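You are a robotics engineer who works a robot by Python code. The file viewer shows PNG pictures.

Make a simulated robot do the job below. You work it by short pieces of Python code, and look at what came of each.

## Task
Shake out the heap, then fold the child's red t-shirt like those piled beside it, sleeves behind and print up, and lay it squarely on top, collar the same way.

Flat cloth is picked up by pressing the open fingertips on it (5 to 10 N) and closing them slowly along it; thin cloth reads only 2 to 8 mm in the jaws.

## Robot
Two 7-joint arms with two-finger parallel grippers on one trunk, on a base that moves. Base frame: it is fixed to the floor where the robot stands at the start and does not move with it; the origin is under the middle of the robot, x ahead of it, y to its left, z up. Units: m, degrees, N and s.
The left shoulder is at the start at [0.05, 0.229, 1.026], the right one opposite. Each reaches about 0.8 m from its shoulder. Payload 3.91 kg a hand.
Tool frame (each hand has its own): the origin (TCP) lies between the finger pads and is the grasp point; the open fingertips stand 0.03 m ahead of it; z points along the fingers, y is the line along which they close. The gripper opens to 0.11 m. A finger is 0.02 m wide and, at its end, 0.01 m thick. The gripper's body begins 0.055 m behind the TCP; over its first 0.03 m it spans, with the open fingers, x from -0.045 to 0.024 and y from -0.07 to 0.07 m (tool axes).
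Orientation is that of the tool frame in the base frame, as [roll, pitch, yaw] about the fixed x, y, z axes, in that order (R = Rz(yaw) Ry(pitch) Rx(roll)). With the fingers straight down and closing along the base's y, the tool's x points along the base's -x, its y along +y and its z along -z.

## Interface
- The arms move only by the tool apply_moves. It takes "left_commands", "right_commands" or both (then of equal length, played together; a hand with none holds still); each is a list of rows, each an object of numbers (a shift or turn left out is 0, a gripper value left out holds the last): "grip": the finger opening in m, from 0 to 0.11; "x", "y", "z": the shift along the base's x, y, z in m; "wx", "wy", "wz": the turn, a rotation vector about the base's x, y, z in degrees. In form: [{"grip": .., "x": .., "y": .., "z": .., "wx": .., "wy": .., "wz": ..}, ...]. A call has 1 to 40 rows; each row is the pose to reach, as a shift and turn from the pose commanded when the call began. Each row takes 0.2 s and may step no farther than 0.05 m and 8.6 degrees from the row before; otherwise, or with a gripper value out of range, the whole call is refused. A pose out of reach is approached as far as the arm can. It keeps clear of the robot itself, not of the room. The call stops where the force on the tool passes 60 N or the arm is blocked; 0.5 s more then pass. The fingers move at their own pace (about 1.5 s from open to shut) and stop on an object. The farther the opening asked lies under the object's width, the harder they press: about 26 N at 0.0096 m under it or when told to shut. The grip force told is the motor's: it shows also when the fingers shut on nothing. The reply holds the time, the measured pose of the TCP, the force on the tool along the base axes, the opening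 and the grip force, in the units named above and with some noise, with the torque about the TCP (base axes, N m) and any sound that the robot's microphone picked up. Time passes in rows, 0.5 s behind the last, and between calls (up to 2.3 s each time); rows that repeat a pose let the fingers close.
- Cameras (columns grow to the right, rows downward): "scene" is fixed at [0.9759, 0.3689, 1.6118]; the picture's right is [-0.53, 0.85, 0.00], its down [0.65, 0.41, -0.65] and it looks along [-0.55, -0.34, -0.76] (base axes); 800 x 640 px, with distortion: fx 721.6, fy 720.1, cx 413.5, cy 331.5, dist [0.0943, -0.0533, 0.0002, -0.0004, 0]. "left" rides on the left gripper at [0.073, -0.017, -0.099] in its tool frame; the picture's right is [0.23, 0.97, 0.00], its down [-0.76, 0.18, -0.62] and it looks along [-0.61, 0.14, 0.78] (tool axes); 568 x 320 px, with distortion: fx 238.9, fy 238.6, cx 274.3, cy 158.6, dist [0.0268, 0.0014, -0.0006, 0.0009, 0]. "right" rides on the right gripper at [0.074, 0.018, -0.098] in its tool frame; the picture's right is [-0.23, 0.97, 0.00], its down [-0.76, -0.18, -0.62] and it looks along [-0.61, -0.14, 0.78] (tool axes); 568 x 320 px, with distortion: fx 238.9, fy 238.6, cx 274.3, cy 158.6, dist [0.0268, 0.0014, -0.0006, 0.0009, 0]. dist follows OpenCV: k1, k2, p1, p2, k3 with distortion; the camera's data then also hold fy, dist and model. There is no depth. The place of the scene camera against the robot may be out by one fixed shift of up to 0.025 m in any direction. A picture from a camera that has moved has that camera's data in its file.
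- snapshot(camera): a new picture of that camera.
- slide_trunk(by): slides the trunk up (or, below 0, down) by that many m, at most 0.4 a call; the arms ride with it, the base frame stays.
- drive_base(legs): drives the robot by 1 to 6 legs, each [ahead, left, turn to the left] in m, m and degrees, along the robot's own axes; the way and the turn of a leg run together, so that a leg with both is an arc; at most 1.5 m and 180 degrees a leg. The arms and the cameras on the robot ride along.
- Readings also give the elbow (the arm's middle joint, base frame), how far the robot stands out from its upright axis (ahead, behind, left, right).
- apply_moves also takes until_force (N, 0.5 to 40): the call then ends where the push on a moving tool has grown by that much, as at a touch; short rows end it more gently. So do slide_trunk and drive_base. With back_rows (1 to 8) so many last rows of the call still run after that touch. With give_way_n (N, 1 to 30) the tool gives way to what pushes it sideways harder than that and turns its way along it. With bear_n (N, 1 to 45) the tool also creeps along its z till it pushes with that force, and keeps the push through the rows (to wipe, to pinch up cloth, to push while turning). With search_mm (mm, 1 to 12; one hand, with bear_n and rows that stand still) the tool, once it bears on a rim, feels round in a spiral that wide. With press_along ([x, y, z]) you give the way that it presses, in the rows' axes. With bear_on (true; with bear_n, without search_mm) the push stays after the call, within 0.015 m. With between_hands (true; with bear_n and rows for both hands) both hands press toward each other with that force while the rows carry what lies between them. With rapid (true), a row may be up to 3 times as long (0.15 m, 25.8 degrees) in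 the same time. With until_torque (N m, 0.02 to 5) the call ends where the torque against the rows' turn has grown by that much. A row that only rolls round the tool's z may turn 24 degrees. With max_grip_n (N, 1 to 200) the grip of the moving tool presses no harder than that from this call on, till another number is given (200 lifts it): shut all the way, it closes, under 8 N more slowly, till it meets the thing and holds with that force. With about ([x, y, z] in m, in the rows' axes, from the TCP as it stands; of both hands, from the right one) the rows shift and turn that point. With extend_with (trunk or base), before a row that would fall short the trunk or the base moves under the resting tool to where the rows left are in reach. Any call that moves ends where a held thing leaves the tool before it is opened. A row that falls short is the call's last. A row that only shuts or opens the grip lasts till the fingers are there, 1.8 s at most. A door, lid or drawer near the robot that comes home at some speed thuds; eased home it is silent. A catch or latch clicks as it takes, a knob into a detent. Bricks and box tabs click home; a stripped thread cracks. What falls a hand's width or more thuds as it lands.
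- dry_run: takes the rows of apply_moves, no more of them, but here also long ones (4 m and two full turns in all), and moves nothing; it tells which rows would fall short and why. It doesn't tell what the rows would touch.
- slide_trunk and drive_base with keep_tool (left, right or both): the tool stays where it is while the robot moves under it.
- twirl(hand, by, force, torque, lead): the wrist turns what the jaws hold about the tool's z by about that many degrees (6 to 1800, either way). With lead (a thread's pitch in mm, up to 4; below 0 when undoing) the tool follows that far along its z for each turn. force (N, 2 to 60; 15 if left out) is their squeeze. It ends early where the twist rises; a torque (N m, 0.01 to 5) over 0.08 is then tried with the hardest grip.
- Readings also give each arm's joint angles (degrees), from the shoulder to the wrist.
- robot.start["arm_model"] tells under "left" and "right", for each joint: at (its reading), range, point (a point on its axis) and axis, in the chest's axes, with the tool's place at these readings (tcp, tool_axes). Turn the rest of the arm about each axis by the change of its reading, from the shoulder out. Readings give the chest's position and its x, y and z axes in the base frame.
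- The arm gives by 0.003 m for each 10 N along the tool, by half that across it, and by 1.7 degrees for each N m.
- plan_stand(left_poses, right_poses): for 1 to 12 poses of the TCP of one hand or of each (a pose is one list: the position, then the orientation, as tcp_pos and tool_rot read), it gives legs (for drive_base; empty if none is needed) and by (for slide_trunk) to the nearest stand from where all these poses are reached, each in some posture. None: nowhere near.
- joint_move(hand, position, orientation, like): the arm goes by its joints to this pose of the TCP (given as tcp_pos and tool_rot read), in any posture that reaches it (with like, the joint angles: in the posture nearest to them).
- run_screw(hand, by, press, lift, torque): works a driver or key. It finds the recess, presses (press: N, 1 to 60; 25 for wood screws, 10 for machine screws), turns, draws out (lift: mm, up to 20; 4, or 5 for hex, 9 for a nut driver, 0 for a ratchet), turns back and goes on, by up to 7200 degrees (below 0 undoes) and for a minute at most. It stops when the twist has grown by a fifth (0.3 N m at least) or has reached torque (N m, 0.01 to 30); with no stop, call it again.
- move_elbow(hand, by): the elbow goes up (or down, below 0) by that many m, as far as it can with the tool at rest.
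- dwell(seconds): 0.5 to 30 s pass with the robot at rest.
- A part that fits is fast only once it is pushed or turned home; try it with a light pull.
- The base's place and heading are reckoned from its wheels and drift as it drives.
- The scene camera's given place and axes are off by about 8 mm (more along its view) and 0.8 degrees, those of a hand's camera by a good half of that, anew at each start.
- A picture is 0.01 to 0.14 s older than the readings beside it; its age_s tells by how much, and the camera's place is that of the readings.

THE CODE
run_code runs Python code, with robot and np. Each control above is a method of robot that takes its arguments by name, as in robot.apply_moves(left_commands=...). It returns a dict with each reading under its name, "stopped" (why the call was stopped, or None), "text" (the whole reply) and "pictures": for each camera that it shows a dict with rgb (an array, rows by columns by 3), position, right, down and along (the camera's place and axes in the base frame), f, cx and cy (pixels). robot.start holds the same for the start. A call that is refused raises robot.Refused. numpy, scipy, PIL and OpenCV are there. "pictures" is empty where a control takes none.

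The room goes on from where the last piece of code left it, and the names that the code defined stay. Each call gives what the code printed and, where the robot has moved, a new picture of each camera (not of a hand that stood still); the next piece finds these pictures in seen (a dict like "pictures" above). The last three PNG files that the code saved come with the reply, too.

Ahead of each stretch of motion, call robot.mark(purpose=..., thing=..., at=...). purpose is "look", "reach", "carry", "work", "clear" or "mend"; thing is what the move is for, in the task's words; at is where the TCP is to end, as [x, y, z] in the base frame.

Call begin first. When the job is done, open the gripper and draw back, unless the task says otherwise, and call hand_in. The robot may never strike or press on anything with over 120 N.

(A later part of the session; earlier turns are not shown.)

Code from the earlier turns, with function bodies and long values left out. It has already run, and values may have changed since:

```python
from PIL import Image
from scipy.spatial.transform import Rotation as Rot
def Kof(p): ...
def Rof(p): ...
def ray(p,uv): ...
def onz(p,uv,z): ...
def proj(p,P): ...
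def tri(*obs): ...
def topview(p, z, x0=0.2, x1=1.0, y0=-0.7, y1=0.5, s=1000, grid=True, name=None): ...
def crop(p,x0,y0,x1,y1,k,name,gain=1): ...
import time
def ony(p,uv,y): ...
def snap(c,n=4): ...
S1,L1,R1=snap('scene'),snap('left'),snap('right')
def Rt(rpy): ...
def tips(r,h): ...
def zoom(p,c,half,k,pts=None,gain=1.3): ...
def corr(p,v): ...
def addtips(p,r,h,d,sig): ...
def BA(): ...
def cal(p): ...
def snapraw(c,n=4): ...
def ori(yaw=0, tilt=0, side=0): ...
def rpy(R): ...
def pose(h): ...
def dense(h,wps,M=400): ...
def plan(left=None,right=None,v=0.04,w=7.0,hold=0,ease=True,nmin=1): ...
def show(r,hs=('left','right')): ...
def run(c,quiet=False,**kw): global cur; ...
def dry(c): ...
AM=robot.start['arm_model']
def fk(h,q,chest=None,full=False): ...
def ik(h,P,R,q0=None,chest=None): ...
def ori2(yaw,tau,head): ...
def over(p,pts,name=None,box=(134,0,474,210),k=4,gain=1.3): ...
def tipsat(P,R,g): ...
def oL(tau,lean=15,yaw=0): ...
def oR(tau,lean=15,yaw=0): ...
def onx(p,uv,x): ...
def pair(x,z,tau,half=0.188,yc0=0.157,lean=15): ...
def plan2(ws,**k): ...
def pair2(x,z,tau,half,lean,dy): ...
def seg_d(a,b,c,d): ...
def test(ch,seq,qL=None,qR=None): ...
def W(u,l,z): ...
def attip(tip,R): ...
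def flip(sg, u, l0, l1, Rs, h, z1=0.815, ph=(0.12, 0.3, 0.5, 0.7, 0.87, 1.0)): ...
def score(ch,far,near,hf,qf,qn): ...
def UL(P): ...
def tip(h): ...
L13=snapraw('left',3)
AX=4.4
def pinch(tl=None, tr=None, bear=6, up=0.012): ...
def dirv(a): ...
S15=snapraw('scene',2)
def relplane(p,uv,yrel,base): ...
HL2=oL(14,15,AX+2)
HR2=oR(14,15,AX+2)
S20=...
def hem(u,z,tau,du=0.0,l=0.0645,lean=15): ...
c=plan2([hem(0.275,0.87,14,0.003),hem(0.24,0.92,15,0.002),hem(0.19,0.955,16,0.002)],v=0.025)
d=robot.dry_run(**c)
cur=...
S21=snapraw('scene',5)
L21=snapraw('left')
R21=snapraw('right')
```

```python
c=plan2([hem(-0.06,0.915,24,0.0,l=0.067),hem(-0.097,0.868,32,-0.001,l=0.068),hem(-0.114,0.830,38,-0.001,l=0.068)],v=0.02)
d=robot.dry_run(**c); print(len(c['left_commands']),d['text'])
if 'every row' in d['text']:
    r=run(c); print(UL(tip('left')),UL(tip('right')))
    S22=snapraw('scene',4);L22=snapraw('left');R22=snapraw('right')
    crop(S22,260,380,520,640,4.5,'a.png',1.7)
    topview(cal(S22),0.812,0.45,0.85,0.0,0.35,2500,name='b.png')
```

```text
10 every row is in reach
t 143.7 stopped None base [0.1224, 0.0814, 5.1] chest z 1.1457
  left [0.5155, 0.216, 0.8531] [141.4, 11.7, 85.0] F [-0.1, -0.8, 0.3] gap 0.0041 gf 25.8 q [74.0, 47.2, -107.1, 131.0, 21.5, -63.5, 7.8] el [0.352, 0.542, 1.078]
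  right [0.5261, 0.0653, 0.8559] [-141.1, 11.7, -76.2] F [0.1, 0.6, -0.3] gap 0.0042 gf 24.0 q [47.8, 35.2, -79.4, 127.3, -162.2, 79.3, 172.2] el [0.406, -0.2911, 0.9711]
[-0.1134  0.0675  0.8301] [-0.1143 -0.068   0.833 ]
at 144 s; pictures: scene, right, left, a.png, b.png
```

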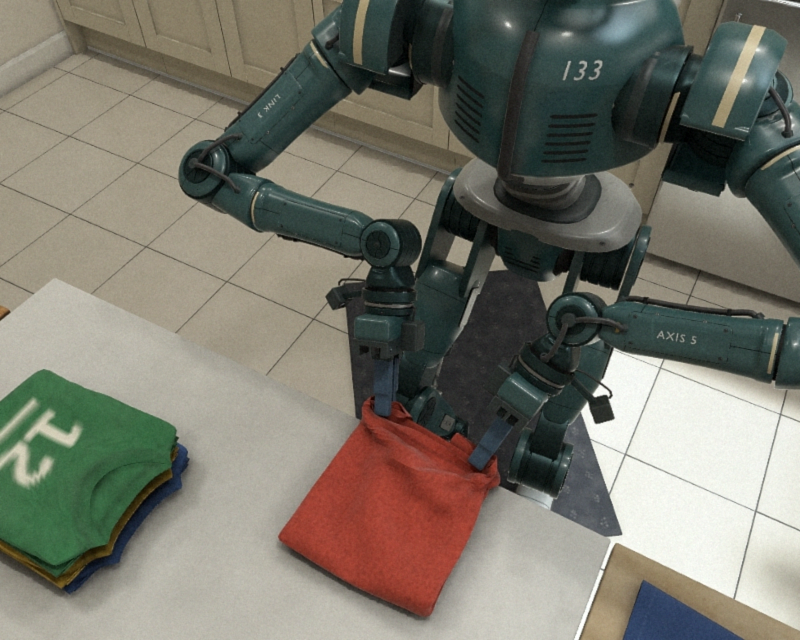

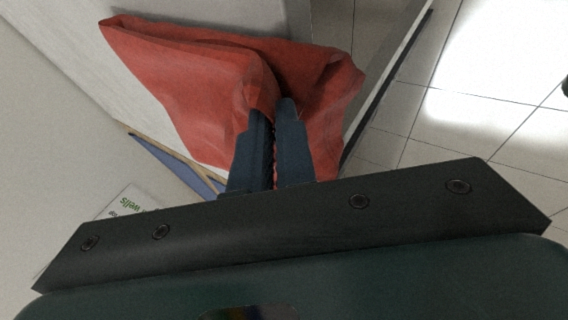

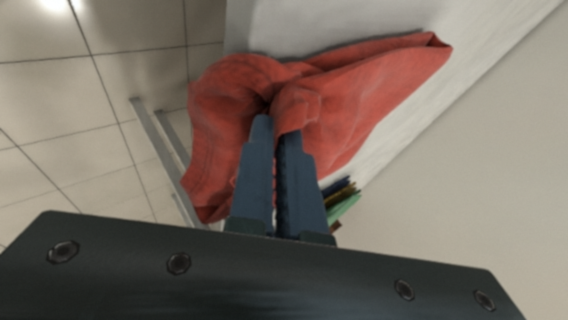

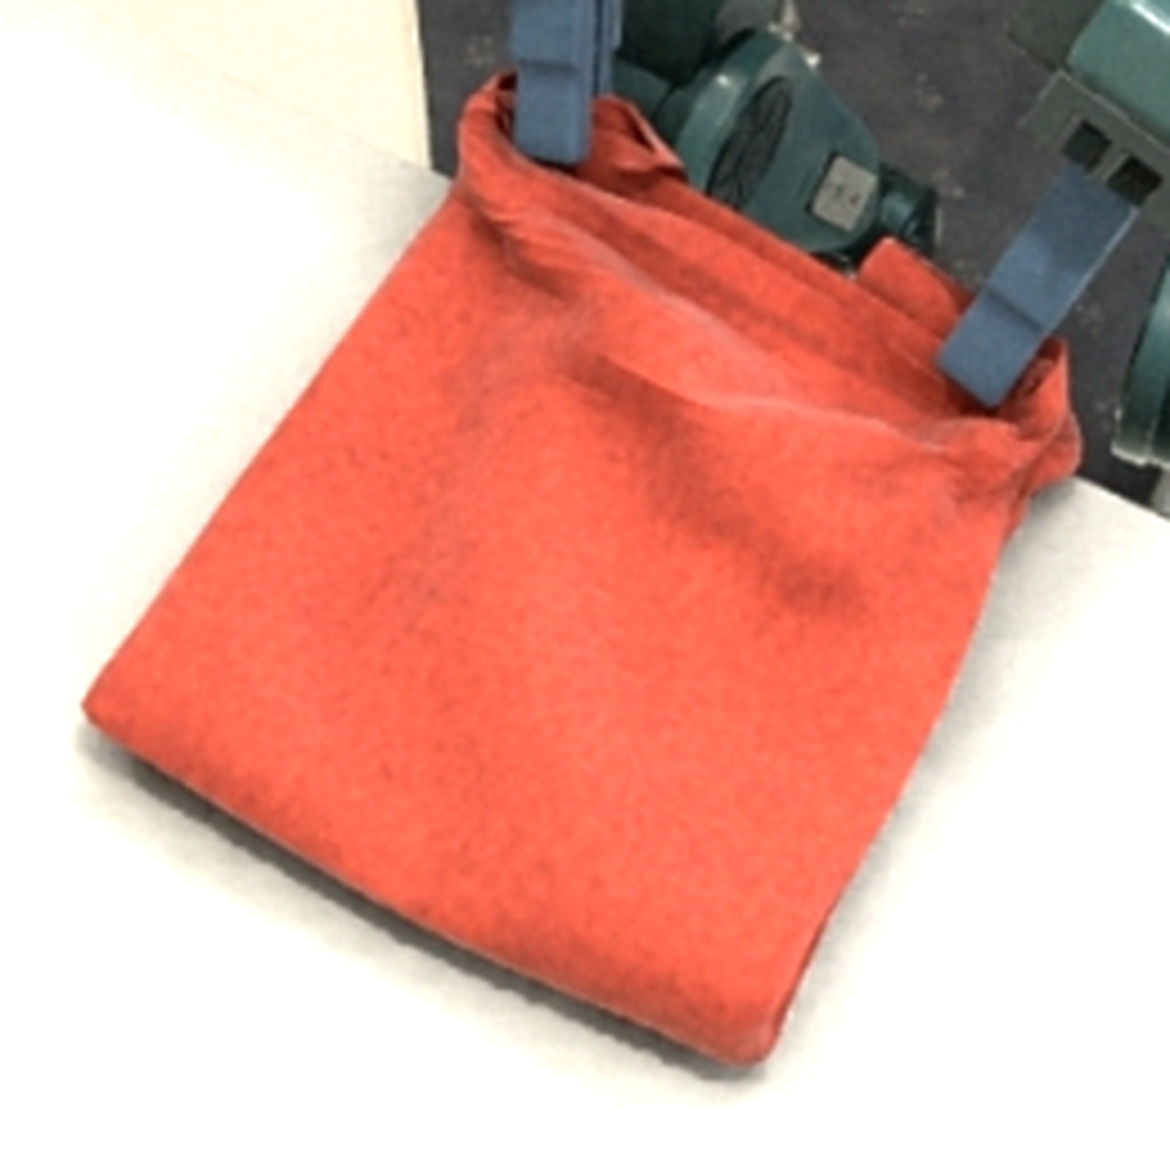

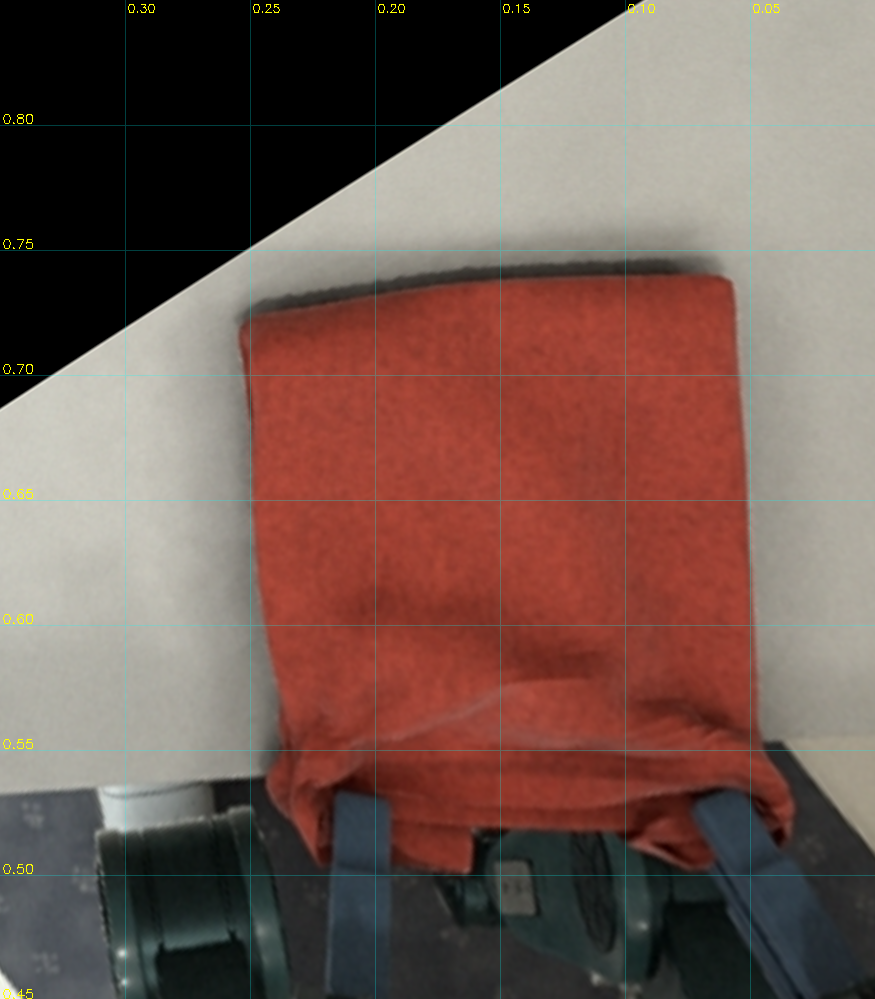

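```python
crop(R22,200,10,420,200,6,'a.png',1.9); crop(L22,150,30,370,230,6,'b.png',1.7)
X,e=tri((cal(R22),(366,76)),(cal(L22),(203,223))); print(X,e,UL(X))
pts=[W(u,l,0.805) for u in(-0.16,-0.14,-0.12) for l in (-0.097,-0.05,0,0.05,0.097)]
print(proj(cal(R22),pts).round().tolist()); print(proj(cal(L22),pts).round().tolist())
```

```text
[0.50554965 0.05178433 0.80843767] [0.0055, 0.0055] [-0.1536 -0.0877  0.8084]
[[372.0, 58.0], [363.0, 127.0], [357.0, 170.0], [353.0, 198.0], [351.0, 217.0], [333.0, 51.0], [333.0, 118.0], [333.0, 161.0], [334.0, 189.0], [334.0, 209.0], [299.0, 46.0], [307.0, 110.0], [312.0, 152.0], [316.0, 181.0], [318.0, 201.0]]
[[191.0, 227.0], [189.0, 210.0], [186.0, 183.0], [181.0, 143.0], [173.0, 77.0], [208.0, 218.0], [209.0, 200.0], [210.0, 174.0], [212.0, 133.0], [215.0, 70.0], [224.0, 210.0], [228.0, 192.0], [232.0, 165.0], [239.0, 125.0], [250.0, 64.0]]
at 144 s; pictures: a.png, b.png
```

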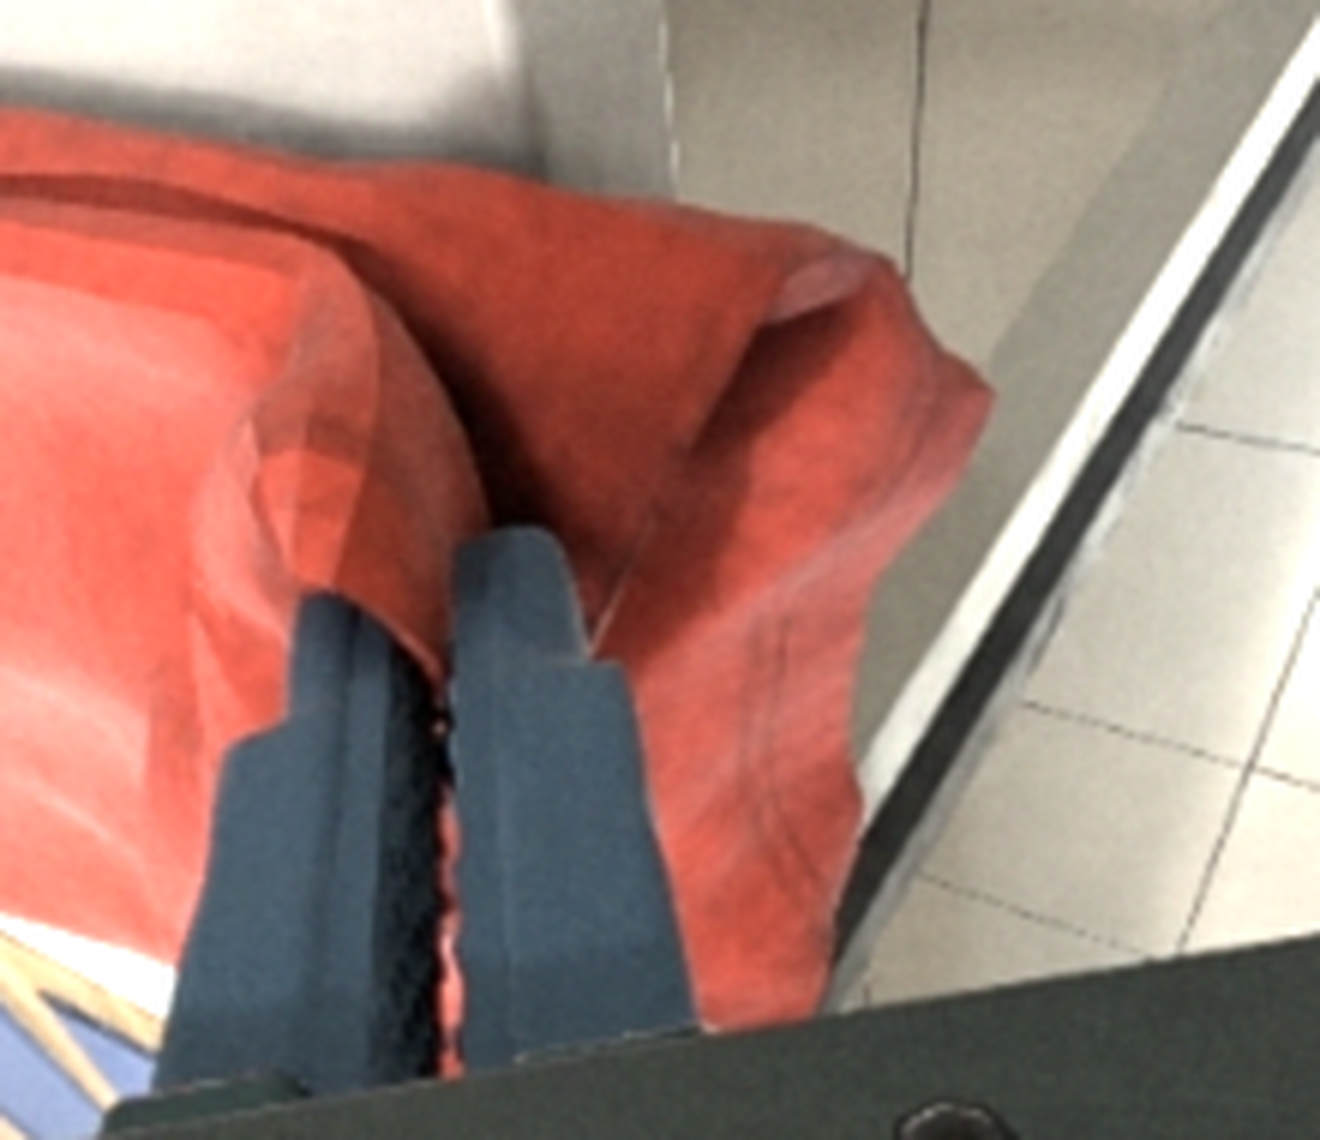

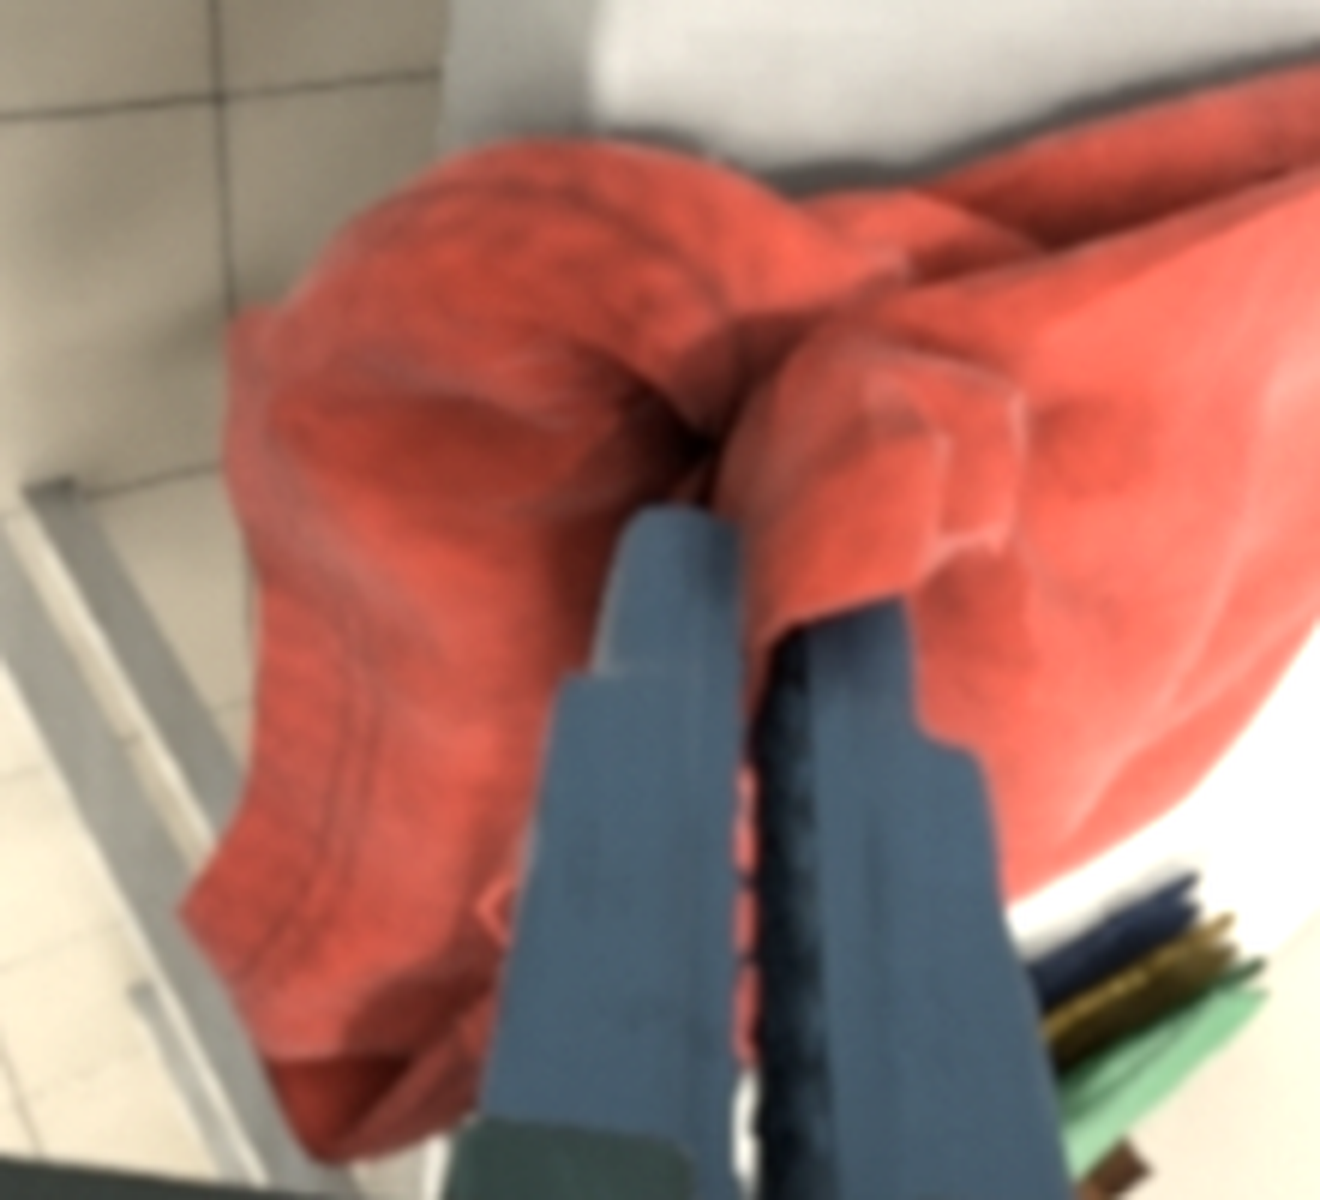

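```python
for n,a,b in [('neckR',(365.5,76),(180,182)),('cornerR',(343,50),(204,223)),('foldR',(99,20),None)]:
    if b: X,e=tri((cal(R22),a),(cal(L22),b)); print(n,X.round(3),e,UL(X))
def onl(p,uv,l):
    o,d=ray(cal(p),uv); n=np.array([-np.sin(np.radians(AX)),np.cos(np.radians(AX)),0]); P=W(0,l,0); return o+d*((P-o)@n)/(d@n)
print('neckL',UL(onl(L22,(188,83),0.052)),'edge',UL(onz(cal(L22),(249,45),0.799)),UL(onz(cal(R22),(288,25),0.799)))
print('backneck',UL(onl(L22,(193,135),0.0)),UL(onl(R22,(342,120),0.0)))
for uv in [(279,538),(355,588),(428,616)]: print('fold',UL(onz(cal(S22),uv,0.812)))
```

```text
neckR [0.507 0.08  0.77 ] [0.0042, 0.0042] [-0.1505 -0.0601  0.7701]
cornerR [0.514 0.041 0.807] [0.0003, 0.0003] [-0.146  -0.0996  0.8067]
neckL [-0.1357  0.052   0.7581] edge [-0.1182  0.1035  0.799 ] [-0.1103 -0.1039  0.799 ]
backneck [-0.1361 -0.      0.7628] [-0.1262 -0.      0.7605]
fold [ 0.0791 -0.097   0.812 ]
fold [0.0876 0.0114 0.812 ]
fold [0.0761 0.097  0.812 ]
at 144 s; pictures: none, as the robot has not moved
```

```python
a=topview(cal(R1),0.861,0.65,1.0,-0.40,-0.03,2000); b=topview(cal(S22),0.861,0.65,1.0,-0.40,-0.03,2000)
Image.fromarray(np.hstack([a,b])).save('a.png')
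PC=np.array([0.802,-0.080]); PA=95.0   # middle between the neck tips, heading of the collar
def WP(s,l,z):
    a=np.radians(PA); return np.array([PC[0]+s*np.cos(a)-l*np.sin(a),PC[1]+s*np.sin(a)+l*np.cos(a),z])
def onpile(s,z,tau,lean=10,l=0.07):
    A=oL(-tau,lean,PA);B=oR(-tau,lean,PA)
    return (attip(WP(s,l,z),A),A,0.0),(attip(WP(s,-l,z),B),B,0.0)
def grasp(u,z,tau,lean=10,l=0.07):
    A=oL(tau,lean,AX);B=oR(tau,lean,AX)
    return (attip(W(u,l,z),A),A,0.0),(attip(W(u,-l,z),B),B,0.0)
def t2(ch,seq,qL,qR): test(ch,[((w[0][0],w[0][1]),(w[1][0],w[1][1])) for w in seq],qL,qR)
seqg=[grasp(-0.125,0.80,100),grasp(-0.093,0.82,88),grasp(-0.05,0.93,55),grasp(0.03,1.03,20),grasp(0.05,1.10,5)]
for ch in ([0.122,0.081,1.146,5],[0.05,0.10,1.146,5],[0.0,0.10,1.146,5]):
    print(ch); t2(ch,seqg,[30,20,-60,120,0,-30,0],[30,20,-60,120,0,-30,0])
```

```text
[0.122, 0.081, 1.146, 5]
[ 17.2  36.2 -85.1 100.4 -87.2 -72.6  26.1] 0.0 0.0 | [ 18.1  27.4 -86.8  96.6 -85.3 -75.1  20.7] 0.0 0.0 arms 0.15 chest 0.42
[ 22.1  39.7 -81.9 111.7 -66.  -65.6  14.2] 0.0 0.0 | [ 22.3  30.3 -82.7 107.9 -65.  -69.3   8.8] 0.0 0.0 arms 0.15 chest 0.40
[ 49.3  41.5 -67.7 131.   12.2 -80.  -17.4] 0.0 0.0 | [ 44.1  28.1 -63.9 126.9   5.5 -88.2 -22.1] 0.0 0.0 arms 0.15 chest 0.33
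[  72.8   22.   -48.    89.9   60.1 -103.7  -40.7] 0.0 0.0 | [  68.8   10.1  -40.9   86.9   47.9 -110.   -41. ] 0.0 0.0 arms 0.15 chest 0.44
[  90.7   12.6  -51.9   58.3   73.2 -112.   -49.2] 0.0 0.0 | [  90.6    5.5  -49.4   54.7   68.5 -112.   -46. ] 0.0 0.0 arms 0.15 chest 0.43
[0.05, 0.1, 1.146, 5]
[ 24.9  29.3 -83.6  90.9 -81.5 -67.3  27.7] 0.0 0.0 | [ 24.4  28.7 -83.3  90.9 -81.2 -68.4  26.7] 0.0 0.0 arms 0.15 chest 0.45
[ 30.2  32.4 -80.6 100.9 -59.3 -60.6  14.5] 0.0 0.0 | [ 29.6  31.9 -80.1 100.9 -59.3 -61.8  13.8] 0.0 0.0 arms 0.15 chest 0.44
[ 56.   34.  -69.1 115.1  16.2 -73.5 -20.2] 0.0 0.0 | [ 54.6  33.4 -67.7 115.5  15.1 -75.2 -20.4] 0.0 0.0 arms 0.15 chest 0.40
[ 79.1  12.1 -50.5  66.3  56.7 -96.4 -50.8] 0.0 0.0 | [ 78.3  12.2 -49.1  67.3  55.1 -97.5 -49.9] 0.0 0.0 arms 0.15 chest 0.45
[103.7  -8.5 -48.2   7.6  60.5 -99.  -73.9] 5.2 1.9 | [103.6  -8.3 -46.7   7.7  58.8 -99.5 -73.1] 3.8 1.4 arms 0.15 chest 0.39
[0.0, 0.1, 1.146, 5]
[ 30.5  25.8 -83.5  83.1 -78.6 -63.8  31.2] 0.0 0.0 | [ 29.8  26.6 -82.9  83.8 -78.5 -64.5  30.9] 0.0 0.0 arms 0.15 chest 0.46
[ 36.2  28.9 -80.9  92.3 -56.  -56.4  17.4] 0.0 0.0 | [ 35.4  29.8 -80.2  93.  -56.1 -57.2  17.2] 0.0 0.0 arms 0.15 chest 0.46
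[ 62.   31.1 -72.2 103.8  20.2 -66.5 -21.3] 0.0 0.0 | [ 61.   32.3 -71.2 104.9  19.7 -67.3 -21.1] 0.0 0.0 arms 0.15 chest 0.44
[ 85.6   4.3 -52.1  43.4  56.6 -89.  -61.1] 0.0 0.0 | [ 84.8   6.2 -51.7  46.1  56.4 -89.9 -59.9] 0.0 0.0 arms 0.15 chest 0.43
[102.6  -8.1 -49.6   7.5  61.1 -90.  -74.6] 26.7 9.8 | [102.7  -7.1 -49.5   7.5  60.8 -90.8 -74.5] 24.7 9.1 arms 0.16 chest 0.39
at 144 s; pictures: a.png
```

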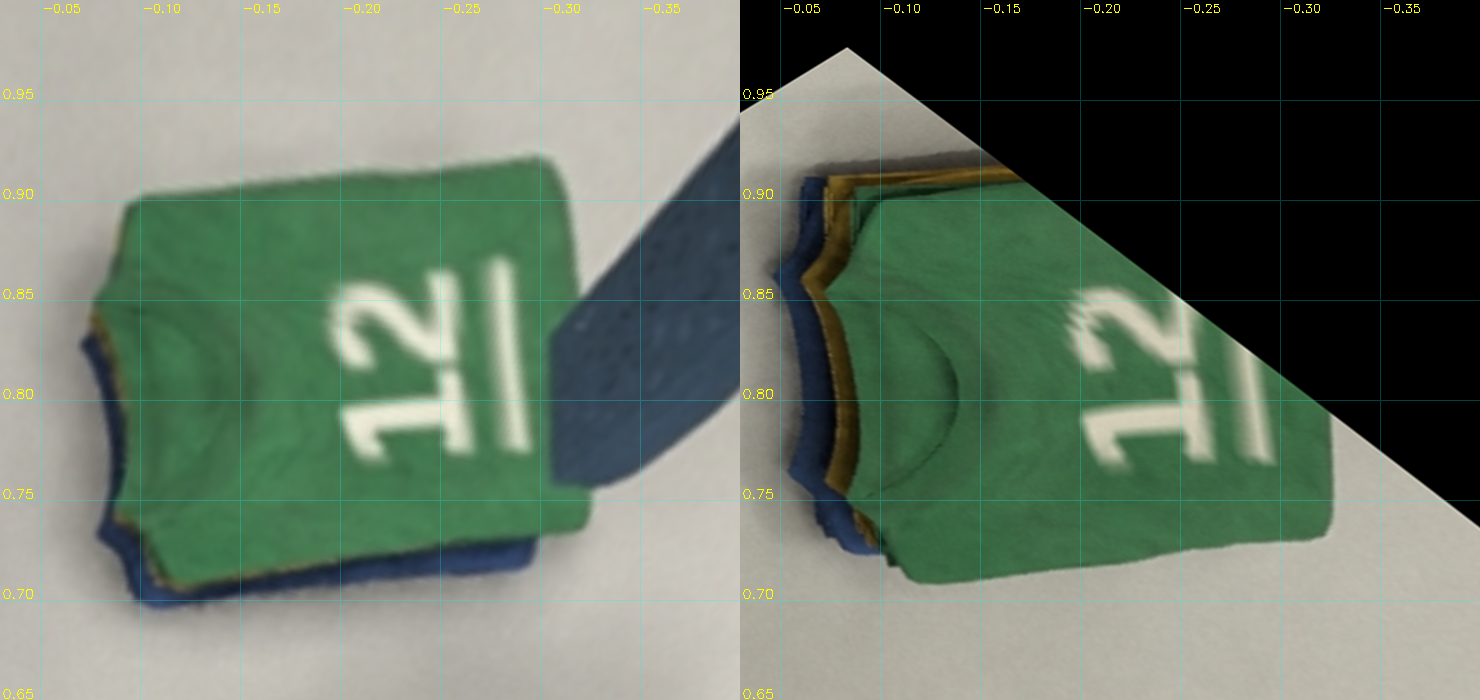

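```python
for ch in ([0.33,0.0,1.146,15],[0.34,-0.08,1.146,25],[0.34,-0.15,1.146,10],[0.34,-0.05,1.146,0],[0.34,-0.2,1.146,30]):
  for tau in (45,):
    print(ch,tau); t2(ch,[onpile(-0.25,1.06,0),onpile(-0.15,0.98,25),onpile(-0.068,0.885,tau)],[100,20,-110,80,100,-70,40],[90,20,-110,60,100,-70,-60])
```

```text
[0.33, 0.0, 1.146, 15] 45
[110.8 -20.  -90.   76.6  97.9 -51.6  87.6] 121.7 35.5 | [ 114.4   60.6 -103.    69.9  101.7 -111.4 -160.2] 0.0 0.0 arms 0.21 chest 0.32
[ 94.1 -20.  -90.   76.1  84.2 -57.4  90.8] 22.2 6.9 | [ 106.3   44.5 -109.7   82.6   92.3 -108.5 -133.5] 0.0 0.0 arms 0.15 chest 0.33
[ 77.2  -1.4 -97.1  92.3  66.3 -38.9  94.8] 0.0 0.0 | [  92.5   20.2 -116.4   68.6   86.6 -110.6 -120.1] 0.0 0.0 arms 0.15 chest 0.36
[0.34, -0.08, 1.146, 25] 45
[116.6 -20.  -90.   82.3 103.7 -52.   83.1] 105.7 31.1 | [ 122.9   72.2 -108.2   86.7  105.  -112.  -144.1] 0.0 0.0 arms 0.20 chest 0.31
[ 95.9 -20.  -90.   80.2  89.1 -59.8  84.1] 9.7 3.1 | [ 111.    49.7 -114.5   91.3   98.8 -108.1 -120.5] 0.0 0.0 arms 0.15 chest 0.32
[ 77.7   2.  -97.6  95.4  78.1 -37.5  78.5] 0.0 0.0 | [  94.8   22.7 -119.8   72.1   95.6 -110.2 -110.3] 0.0 0.0 arms 0.15 chest 0.36
[0.34, -0.15, 1.146, 10] 45
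[114.  -20.  -90.   68.8 103.5 -80.2  84. ] 25.3 9.2 | [ 109.2   38.8  -98.2   70.5  109.  -106.7 -142.1] 0.0 0.0 arms 0.16 chest 0.34
[101.2   5.6 -95.3 100.5  89.2 -59.3  94.7] 0.0 0.0 | [ 102.6   13.3 -107.6   62.7  100.2 -108.8 -127.2] 0.0 0.0 arms 0.15 chest 0.36
[  81.8   31.3 -101.7  114.2   71.6  -32.8   87.3] 0.0 0.0 | [  85.   -20.  -122.8   20.5   92.7 -112.  -134.8] 4.5 1.8 arms 0.13 chest 0.35
[0.34, -0.05, 1.146, 0] 45
[111.1 -20.  -90.   64.3  99.9 -75.9  89.4] 44.8 16.0 | [ 108.2   31.1 -100.2   55.5  106.6 -107.7 -160.3] 0.0 0.0 arms 0.14 chest 0.34
[102.1  -1.4 -96.3  92.5  86.8 -60.3 104.6] 0.0 0.0 | [ 103.    12.3 -109.    60.7   96.6 -106.4 -138.8] 0.0 0.0 arms 0.12 chest 0.36
[ 78.4  25.  -98.7 114.1  52.4 -40.2 111.8] 0.0 0.0 | [  86.5  -16.9 -120.4   29.5   87.  -110.  -138. ] 0.0 0.0 arms 0.12 chest 0.36
[0.34, -0.2, 1.146, 30] 45
[118.7 -20.  -90.   80.2 107.4 -64.1  75.4] 54.9 18.4 | [ 113.4   66.4  -97.2   91.   107.9 -110.4 -127.4] 0.0 0.0 arms 0.18 chest 0.31
[105.2  -8.7 -98.3  88.7 104.1 -53.3  72.7] 0.0 0.0 | [ 103.7   39.1 -105.6   82.7  101.1 -111.4 -111.2] 0.0 0.0 arms 0.15 chest 0.34
[  82.9   14.1 -101.5   97.5  101.6  -34.8   51.9] 0.0 0.0 | [  92.1    7.  -122.7   49.6  103.3 -112.  -113.6] 0.0 0.0 arms 0.15 chest 0.40
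at 144 s; pictures: none, as the robot has not moved
```

```python
PC=np.array([0.801,-0.078]); PA=95.5
def onpile(s,z,tau,leanL=14,leanR=6,l=0.07):
    A=oL(-tau,leanL,PA);B=oR(-tau,leanR,PA)
    return (attip(WP(s,l,z),A),A,0.0),(attip(WP(s,-l,z),B),B,0.0)
def ev(ch,seq,qL,qR):
    e=0;m=99;da=9;dc=9;c0=np.array(ch[:3]);qs=[]
    for w in seq:
        qL,e1,e2=ik('left',w[0][0],w[0][1],qL,ch); qR,e3,e4=ik('right',w[1][0],w[1][1],qR,ch); e=max(e,e1+e2,e3+e4); qs.append((qL,qR))
        if e>30: return None
        a=fk('left',qL,ch,True); b=fk('right',qR,ch,True)
        A=[a[2][1],a[2][3],a[2][5],a[0]];B=[b[2][1],b[2][3],b[2][5],b[0]]
        da=min(da,min(seg_d(A[i],A[i+1],B[j],B[j+1]) for i in range(3) for j in range(3) if (i,j)!=(2,2)))
        dc=min(dc,min(seg_d(X[i],X[i+1],c0,c0+[0,0,0.01]) for X in(A,B) for i in(1,2)))
        for q in(qL,qR):
            rg=np.array(AM['left']['range']); m=min(m,np.min(q-rg[:,0]),np.min(rg[:,1]-q),q[3]-20)
    return round(e,1),round(m),round(da,3),round(dc,3),qs
seq=[onpile(-0.068,0.885,40),onpile(-0.16,0.98,22),onpile(-0.255,1.05,8)]
t=time.time();res=[]
for z in (1.146,1.24):
  for x in (0.34,0.38):
    for y in (-0.12,-0.18,-0.24):
      for hd in (0,10,20):
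        o=ev([x,y,z,hd],seq,[85,20,-105,100,75,-35,80],[95,10,-125,55,100,-105,-115])
        if o and o[0]<3: res.append(((x,y,z,hd),o)); print((x,y,z,hd),o[:4])
print(time.time()-t)
```

```text
(0.38, -0.12, 1.146, 0) (0, 3, np.float64(0.119), np.float64(0.311))
(0.38, -0.18, 1.146, 10) (0, 4, np.float64(0.15), np.float64(0.307))
(0.38, -0.24, 1.146, 20) (0, 5, np.float64(0.172), np.float64(0.315))
(0.38, -0.18, 1.24, 10) (2.0, 3, np.float64(0.153), np.float64(0.312))
(0.38, -0.24, 1.24, 20) (1.8, -4, np.float64(0.157), np.float64(0.306))
5.198131561279297
at 144 s; pictures: none, as the robot has not moved
```

```python
tl=[zoom(S20,(400,330),90,4,gain=1.8),zoom(S20,(555,400),90,4,gain=1.8)]
t2_=[zoom(S22,(445,290),90,4,gain=1.8),zoom(S14 if 'S14' in globals() else S15,(580,400),90,4,gain=1.8)]
Image.fromarray(np.vstack([np.hstack(tl),np.hstack(t2_)])).save('a.png')
```

```text
at 144 s; pictures: a.png
```

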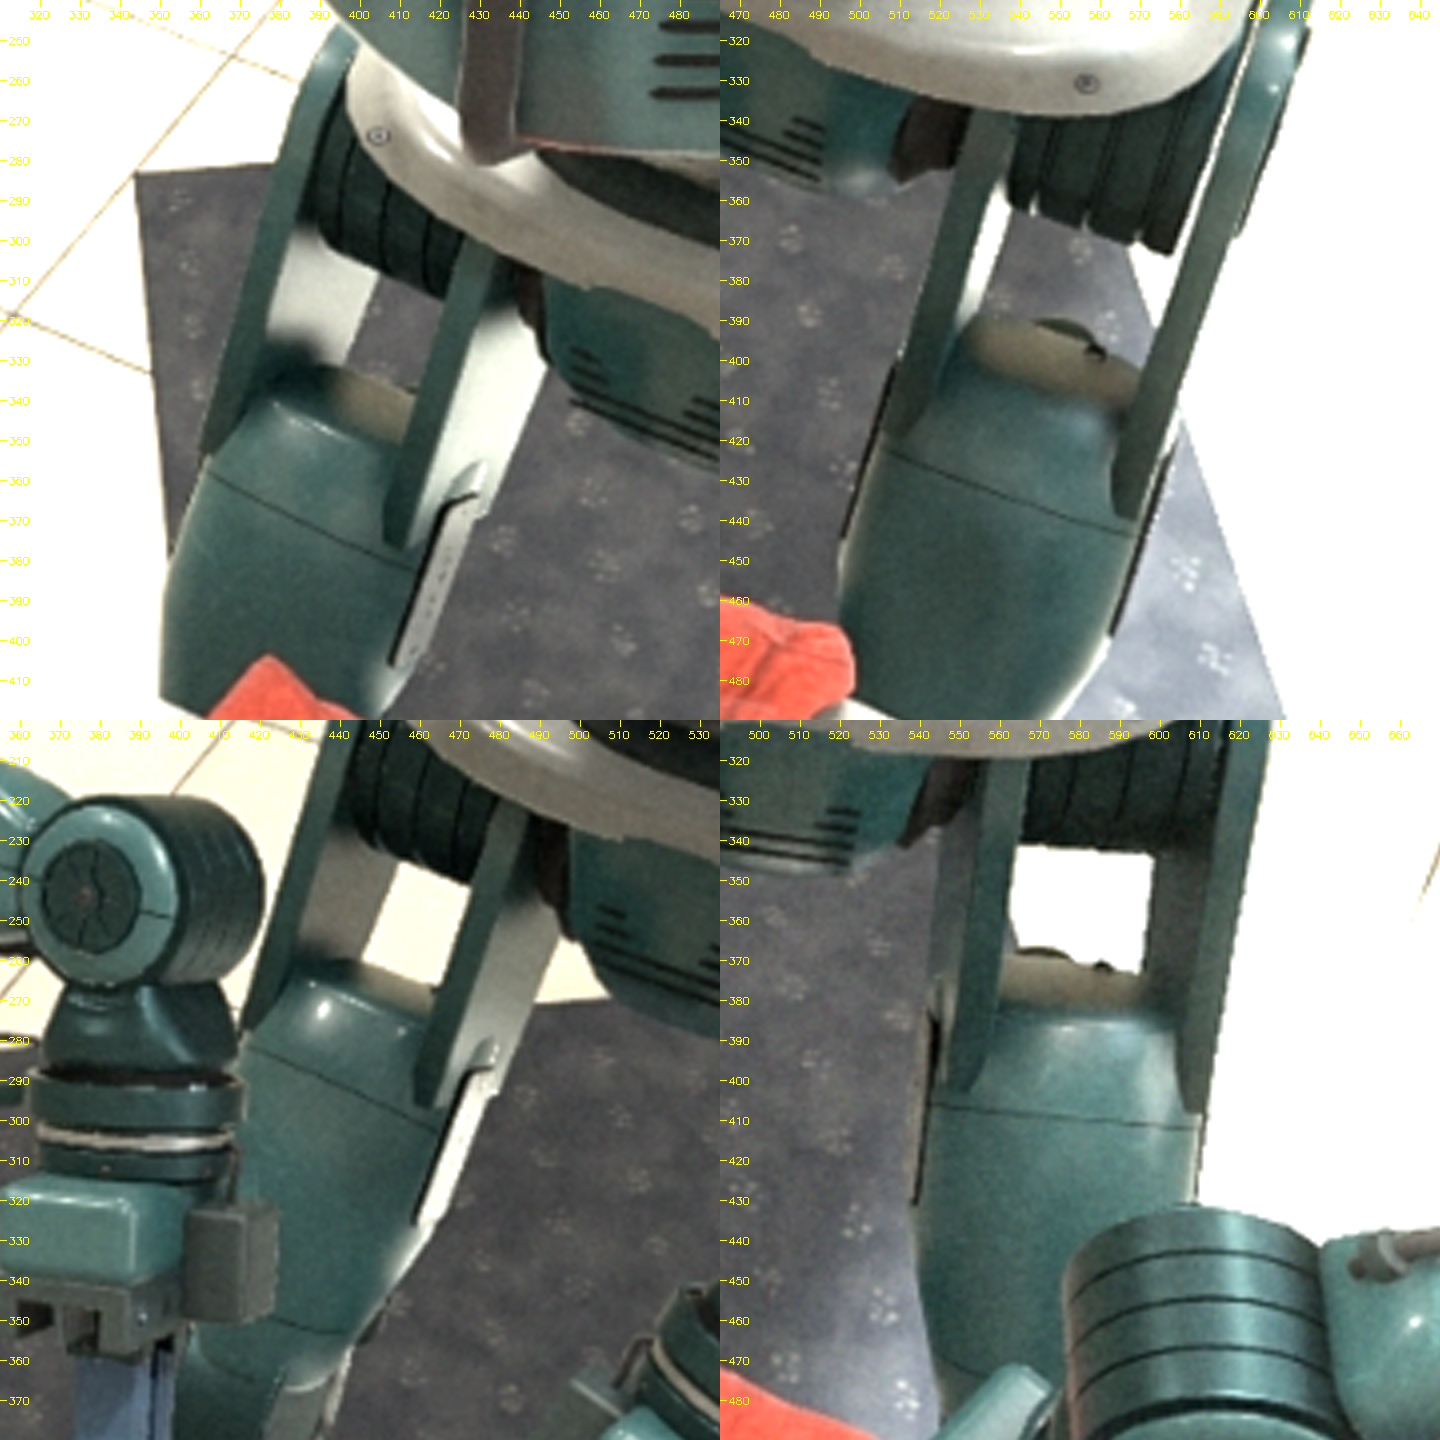

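```python
def relray(p,uv,base,mir=1):
    o,d=ray(cal(p),uv); R=Rot.from_euler('z',base[2],degrees=True).as_matrix(); m=np.array([1,mir,1]); return m*(R.T@(o-[base[0],base[1],0])),m*(R.T@d)
def trir(rs):
    A=np.zeros((3,3));b=np.zeros(3)
    for o,d in rs: M=np.eye(3)-np.outer(d,d);A+=M;b+=M@o
    X=np.linalg.solve(A,b); return X.round(3),[round(float(np.linalg.norm(np.cross(X-o,d))),3) for o,d in rs]
b20=[0.322,0.0978,4.8];b22=[0.1224,0.0814,5.1];b15=[0.2911,0.1344,22.4]
print('seam mid',trir([relray(S20,(386,371),b20,-1),relray(S20,(537,436),b20),relray(S22,(440,292),b22,-1),relray(S15,(576,410),b15)]))
print('plate screw',trir([relray(S20,(404.5,273.5),b20,-1),relray(S20,(557,330.5),b20)]))
print('lower seam',trir([relray(S22,(423,350),b22,-1),relray(L13,(150,66),b15)]),'upper',trir([relray(S22,(440,292),b22,-1),relray(L13,(93,96),b15)]))
print('knee',trir([relray(S22,(400,420),b22,-1),relray(S22,(535,482),b22),relray(L13,(202,38),b15)]))
```

```text
seam mid (array([0.057, 0.127, 0.69 ]), [0.002, 0.005, 0.004, 0.01])
plate screw (array([0.02 , 0.115, 0.884]), [0.0, 0.0])
lower seam (array([0.116, 0.131, 0.591]), [0.002, 0.002]) upper (array([0.055, 0.13 , 0.693]), [0.006, 0.006])
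knee (array([0.201, 0.135, 0.466]), [0.001, 0.003, 0.004])
at 144 s; pictures: none, as the robot has not moved
```

```python
def grasp(u,z,tau,lean=12,l=0.072):
    A=oL(tau,lean,AX);B=oR(tau,lean,AX)
    return (attip(W(u,l,z),A),A,0.0),(attip(W(u,-l,z),B),B,0.0)
pre=grasp(-0.19,0.80,97,l=0.085)
pr,Rr=pose('right')
qa,_,_=ik('right',pr+[-0.05,-0.04,0.05],Rr); print(qa,_)
qb,e1,e2=ik('right',pre[1][0],pre[1][1],[18,27,-87,97,-85,-75,21]); print(qb,e1,e2)
ql,e1,e2=ik('left',pre[0][0],pre[0][1],[18,36,-87,97,-85,-75,21]); print(ql,e1,e2)
a=fk('left',ql,full=True); print('left',a[0].round(3),a[2][5].round(3),a[2][3].round(3))
for s in np.linspace(0,1,9):
    p,Q,pts=fk('right',qa+(qb-qa)*s,full=True); print((p+0.03*Q[:,2]).round(3),Q[:,2].round(2),'wr',pts[5].round(2),'el',pts[3].round(2),'dL %.2f'%min(seg_d(pts[5],p,a[2][5],a[0]),seg_d(pts[5],p,a[2][5],a[2][3])))
```

```text
[  43.1   39.2  -69.9  141.  -157.6   91.1  169. ] 2.0
[ 12.5  32.8 -91.1 105.5 -88.6 -78.4  17.6] 0.0 0.0
[ 13.1  43.4 -91.6 109.3 -90.1 -77.7  24.8] 0.0 0.0
left [0.426 0.225 0.796] [0.239 0.25  0.774] [0.194 0.513 0.913]
[0.502 0.04  0.878] [ 0.55  0.29 -0.78] wr [ 0.38 -0.02  1.05] el [ 0.39 -0.31  0.97] dL 0.23
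[0.45  0.109 0.848] [ 0.3   0.57 -0.77] wr [ 0.38 -0.02  1.02] el [ 0.37 -0.31  0.95] dL 0.15
[0.399 0.164 0.846] [ 0.08  0.79 -0.61] wr [ 0.38 -0.01  0.98] el [ 0.36 -0.31  0.94] dL 0.11
[0.367 0.201 0.866] [-0.04  0.93 -0.36] wr [ 0.37 -0.    0.94] el [ 0.35 -0.3   0.93] dL 0.10
[0.365 0.218 0.891] [ 0.01  1.   -0.07] wr [ 0.36 -0.    0.91] el [ 0.33 -0.3   0.92] dL 0.11
[0.39  0.212 0.903] [0.21 0.97 0.15] wr [ 0.34 -0.    0.87] el [ 0.32 -0.3   0.9 ] dL 0.12
[0.429 0.181 0.891] [0.49 0.83 0.25] wr [ 0.32 -0.    0.84] el [ 0.3 -0.3  0.9] dL 0.11
[0.462 0.126 0.853] [0.77 0.6  0.23] wr [ 0.29 -0.01  0.8 ] el [ 0.28 -0.29  0.89] dL 0.13
[0.469 0.051 0.8  ] [0.95 0.28 0.12] wr [ 0.26 -0.01  0.77] el [ 0.27 -0.29  0.88] dL 0.18
at 144 s; pictures: none, as the robot has not moved
```

```python
robot.mark(purpose='work',thing="fold the red t-shirt's hem up to its collar",at=hem(-0.122,0.825,38)[1][0].tolist())
w=hem(-0.123,0.825,38,0.0,l=0.068); w2=hem(-0.128,0.828,38,0.0,l=0.068)
c=plan2([w],v=0.006,ease=False); r=run(c,quiet=True)
robot.mark(purpose='clear',thing="the hem of the red t-shirt",at=[0.49,0.02,0.91])
c=plan(left=[(w2[0][0],w2[0][1],0.028)],right=[(w2[1][0],w2[1][1],0.028)],nmin=3,hold=1,ease=False); r=run(c,quiet=True)
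pl,Rl=pose('left');pr,Rr=pose('right')
c=plan(left=[(pl-0.045*Rl[:,2]+[-0.005,0,0],None,0.04),([0.46,0.33,0.91],oL(65,12,AX),0.11)],right=[(pr-0.045*Rr[:,2]+[-0.005,0,0],None,0.04),([0.49,0.01,0.92],oR(25,15,AX+8),0.11)],v=0.025)
d=robot.dry_run(**c); print(len(c['left_commands']),d['text'])
if 'every row' in d['text']:
    r=run(c)
    S23=snapraw('scene',4); crop(S23,260,380,520,640,4.5,'a.png',1.7)
    topview(cal(S23),0.812,0.45,0.85,0.0,0.35,2500,name='b.png')
```

```text
8 left hand would fall short: row 4, 5, 6, 7, 8 (row 4: joint 4 at its end (1 is at the shoulder); short by 0.016 m and 6.0 degrees; the last pose is in reach with the trunk moved by 0.05 m; with extend_with the robot looks for a place from which the rows are in reach)
at 146 s; pictures: scene, right, left
```

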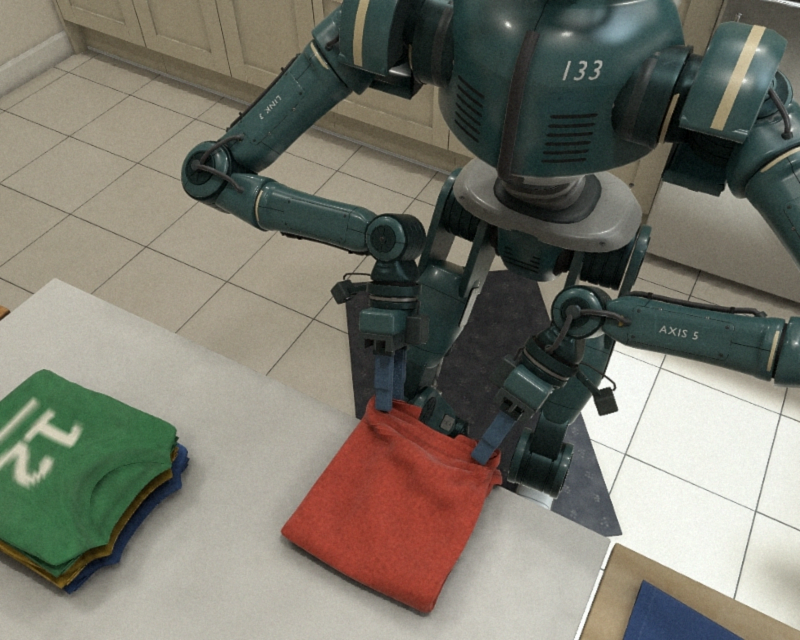

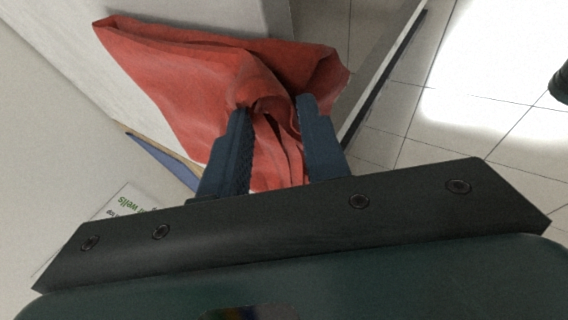

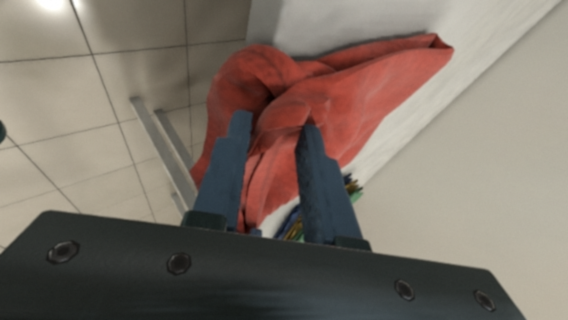

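```python
c=plan(left=[(pl-0.03*Rl[:,2]+[-0.006,0,0],None,0.028),(pl-0.05*Rl[:,2]+[-0.01,0.01,0],None,0.04)],right=[(pr-0.03*Rr[:,2]+[-0.006,0,0],None,0.028),(pr-0.05*Rr[:,2]+[-0.005,-0.02,0],oR(30,15,AX+6),0.04)],v=0.015)
d=robot.dry_run(**c); print(len(c['left_commands']),d['text'])
if 'every row' in d['text']:
    r=run(c)
    robot.mark(purpose='reach',thing="the collar end of the folded red t-shirt",at=pre[1][0].tolist())
    r=robot.drive_base(legs=[[-0.07,0.03,0]]); cur={**cur,**r}; show(r)
    S23=snapraw('scene',4); crop(S23,260,380,520,640,4.5,'a.png',1.7)
    topview(cal(S23),0.812,0.45,0.85,0.0,0.35,2500,name='b.png')
```

```text
6 left hand would fall short: row 6 (row 6: joint 4 at its end (1 is at the shoulder); short by 0.007 m and 0.0 degrees; the last pose is in reach with the trunk moved by 0.05 m; with extend_with the robot looks for a place from which the rows are in reach)
at 147 s; pictures: scene
```

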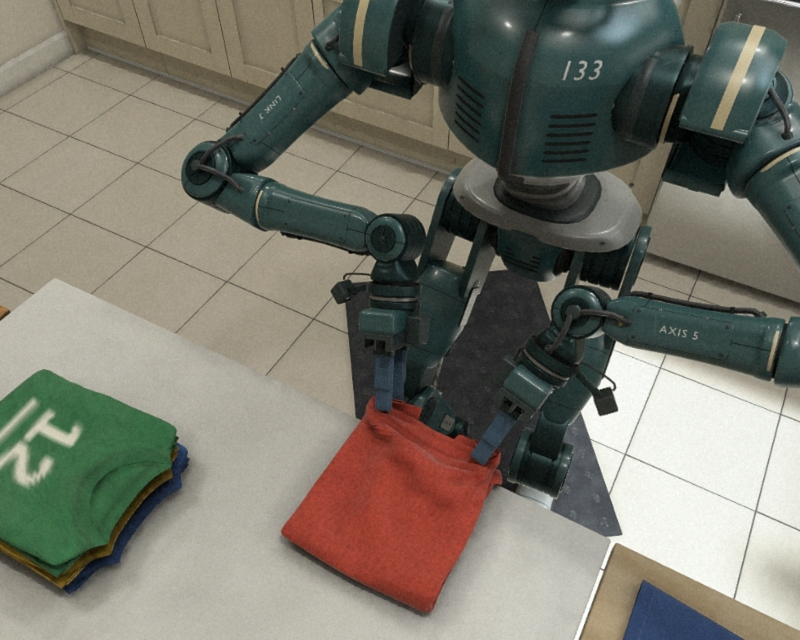

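```python
c=plan(left=[(pl-0.034*Rl[:,2]+[-0.006,0,0],None,0.03)],right=[(pr-0.036*Rr[:,2]+[-0.006,0,0],oR(35,15,AX+2),0.03)],v=0.012)
d=robot.dry_run(**c); print(len(c['left_commands']),d['text'])
if 'every row' in d['text']:
    r=run(c)
    robot.mark(purpose='reach',thing="the collar end of the folded red t-shirt",at=pre[1][0].tolist())
    r=robot.drive_base(legs=[[-0.07,0.03,0]]); cur={**cur,**r}; show(r)
    S23=snapraw('scene',4); crop(S23,260,380,520,640,4.5,'a.png',1.7)
    topview(cal(S23),0.812,0.45,0.85,0.0,0.35,2500,name='b.png')
```

```text
5 every row is in reach
t 149.0 stopped None base [0.1224, 0.0814, 5.1] chest z 1.1459
  left [0.4734, 0.222, 0.8767] [140.7, 11.8, 85.2] F [0.1, 0.0, -0.2] gap 0.0309 gf 0.0 q [73.8, 51.1, -107.1, 141.2, 19.1, -70.0, 10.0] el [0.3361, 0.5561, 1.082]
  right [0.4855, 0.0529, 0.8814] [-143.8, 12.4, -75.1] F [0.0, 0.3, -0.2] gap 0.0283 gf 0.2 q [40.0, 35.8, -70.4, 136.8, -160.0, 87.9, 166.8] el [0.3822, -0.297, 0.949]
t 150.3 stopped None base [0.0545, 0.0995, 4.8] chest z 1.1461
  left [0.4035, 0.2463, 0.8768] [140.9, 11.8, 85.3] F [-0.2, 0.0, -0.2] gap 0.0309 gf 0.2 q [73.9, 51.2, -107.1, 141.1, 19.5, -69.9, 9.8] el [0.2658, 0.5798, 1.082]
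  right [0.4155, 0.0766, 0.8812] [-143.9, 12.4, -75.0] F [-0.3, 0.7, 0.0] gap 0.0283 gf 0.1 q [40.0, 35.9, -70.2, 136.7, -159.7, 87.7, 166.7] el [0.3122, -0.2741, 0.95]
at 150 s; pictures: scene, right, left, a.png, b.png
```

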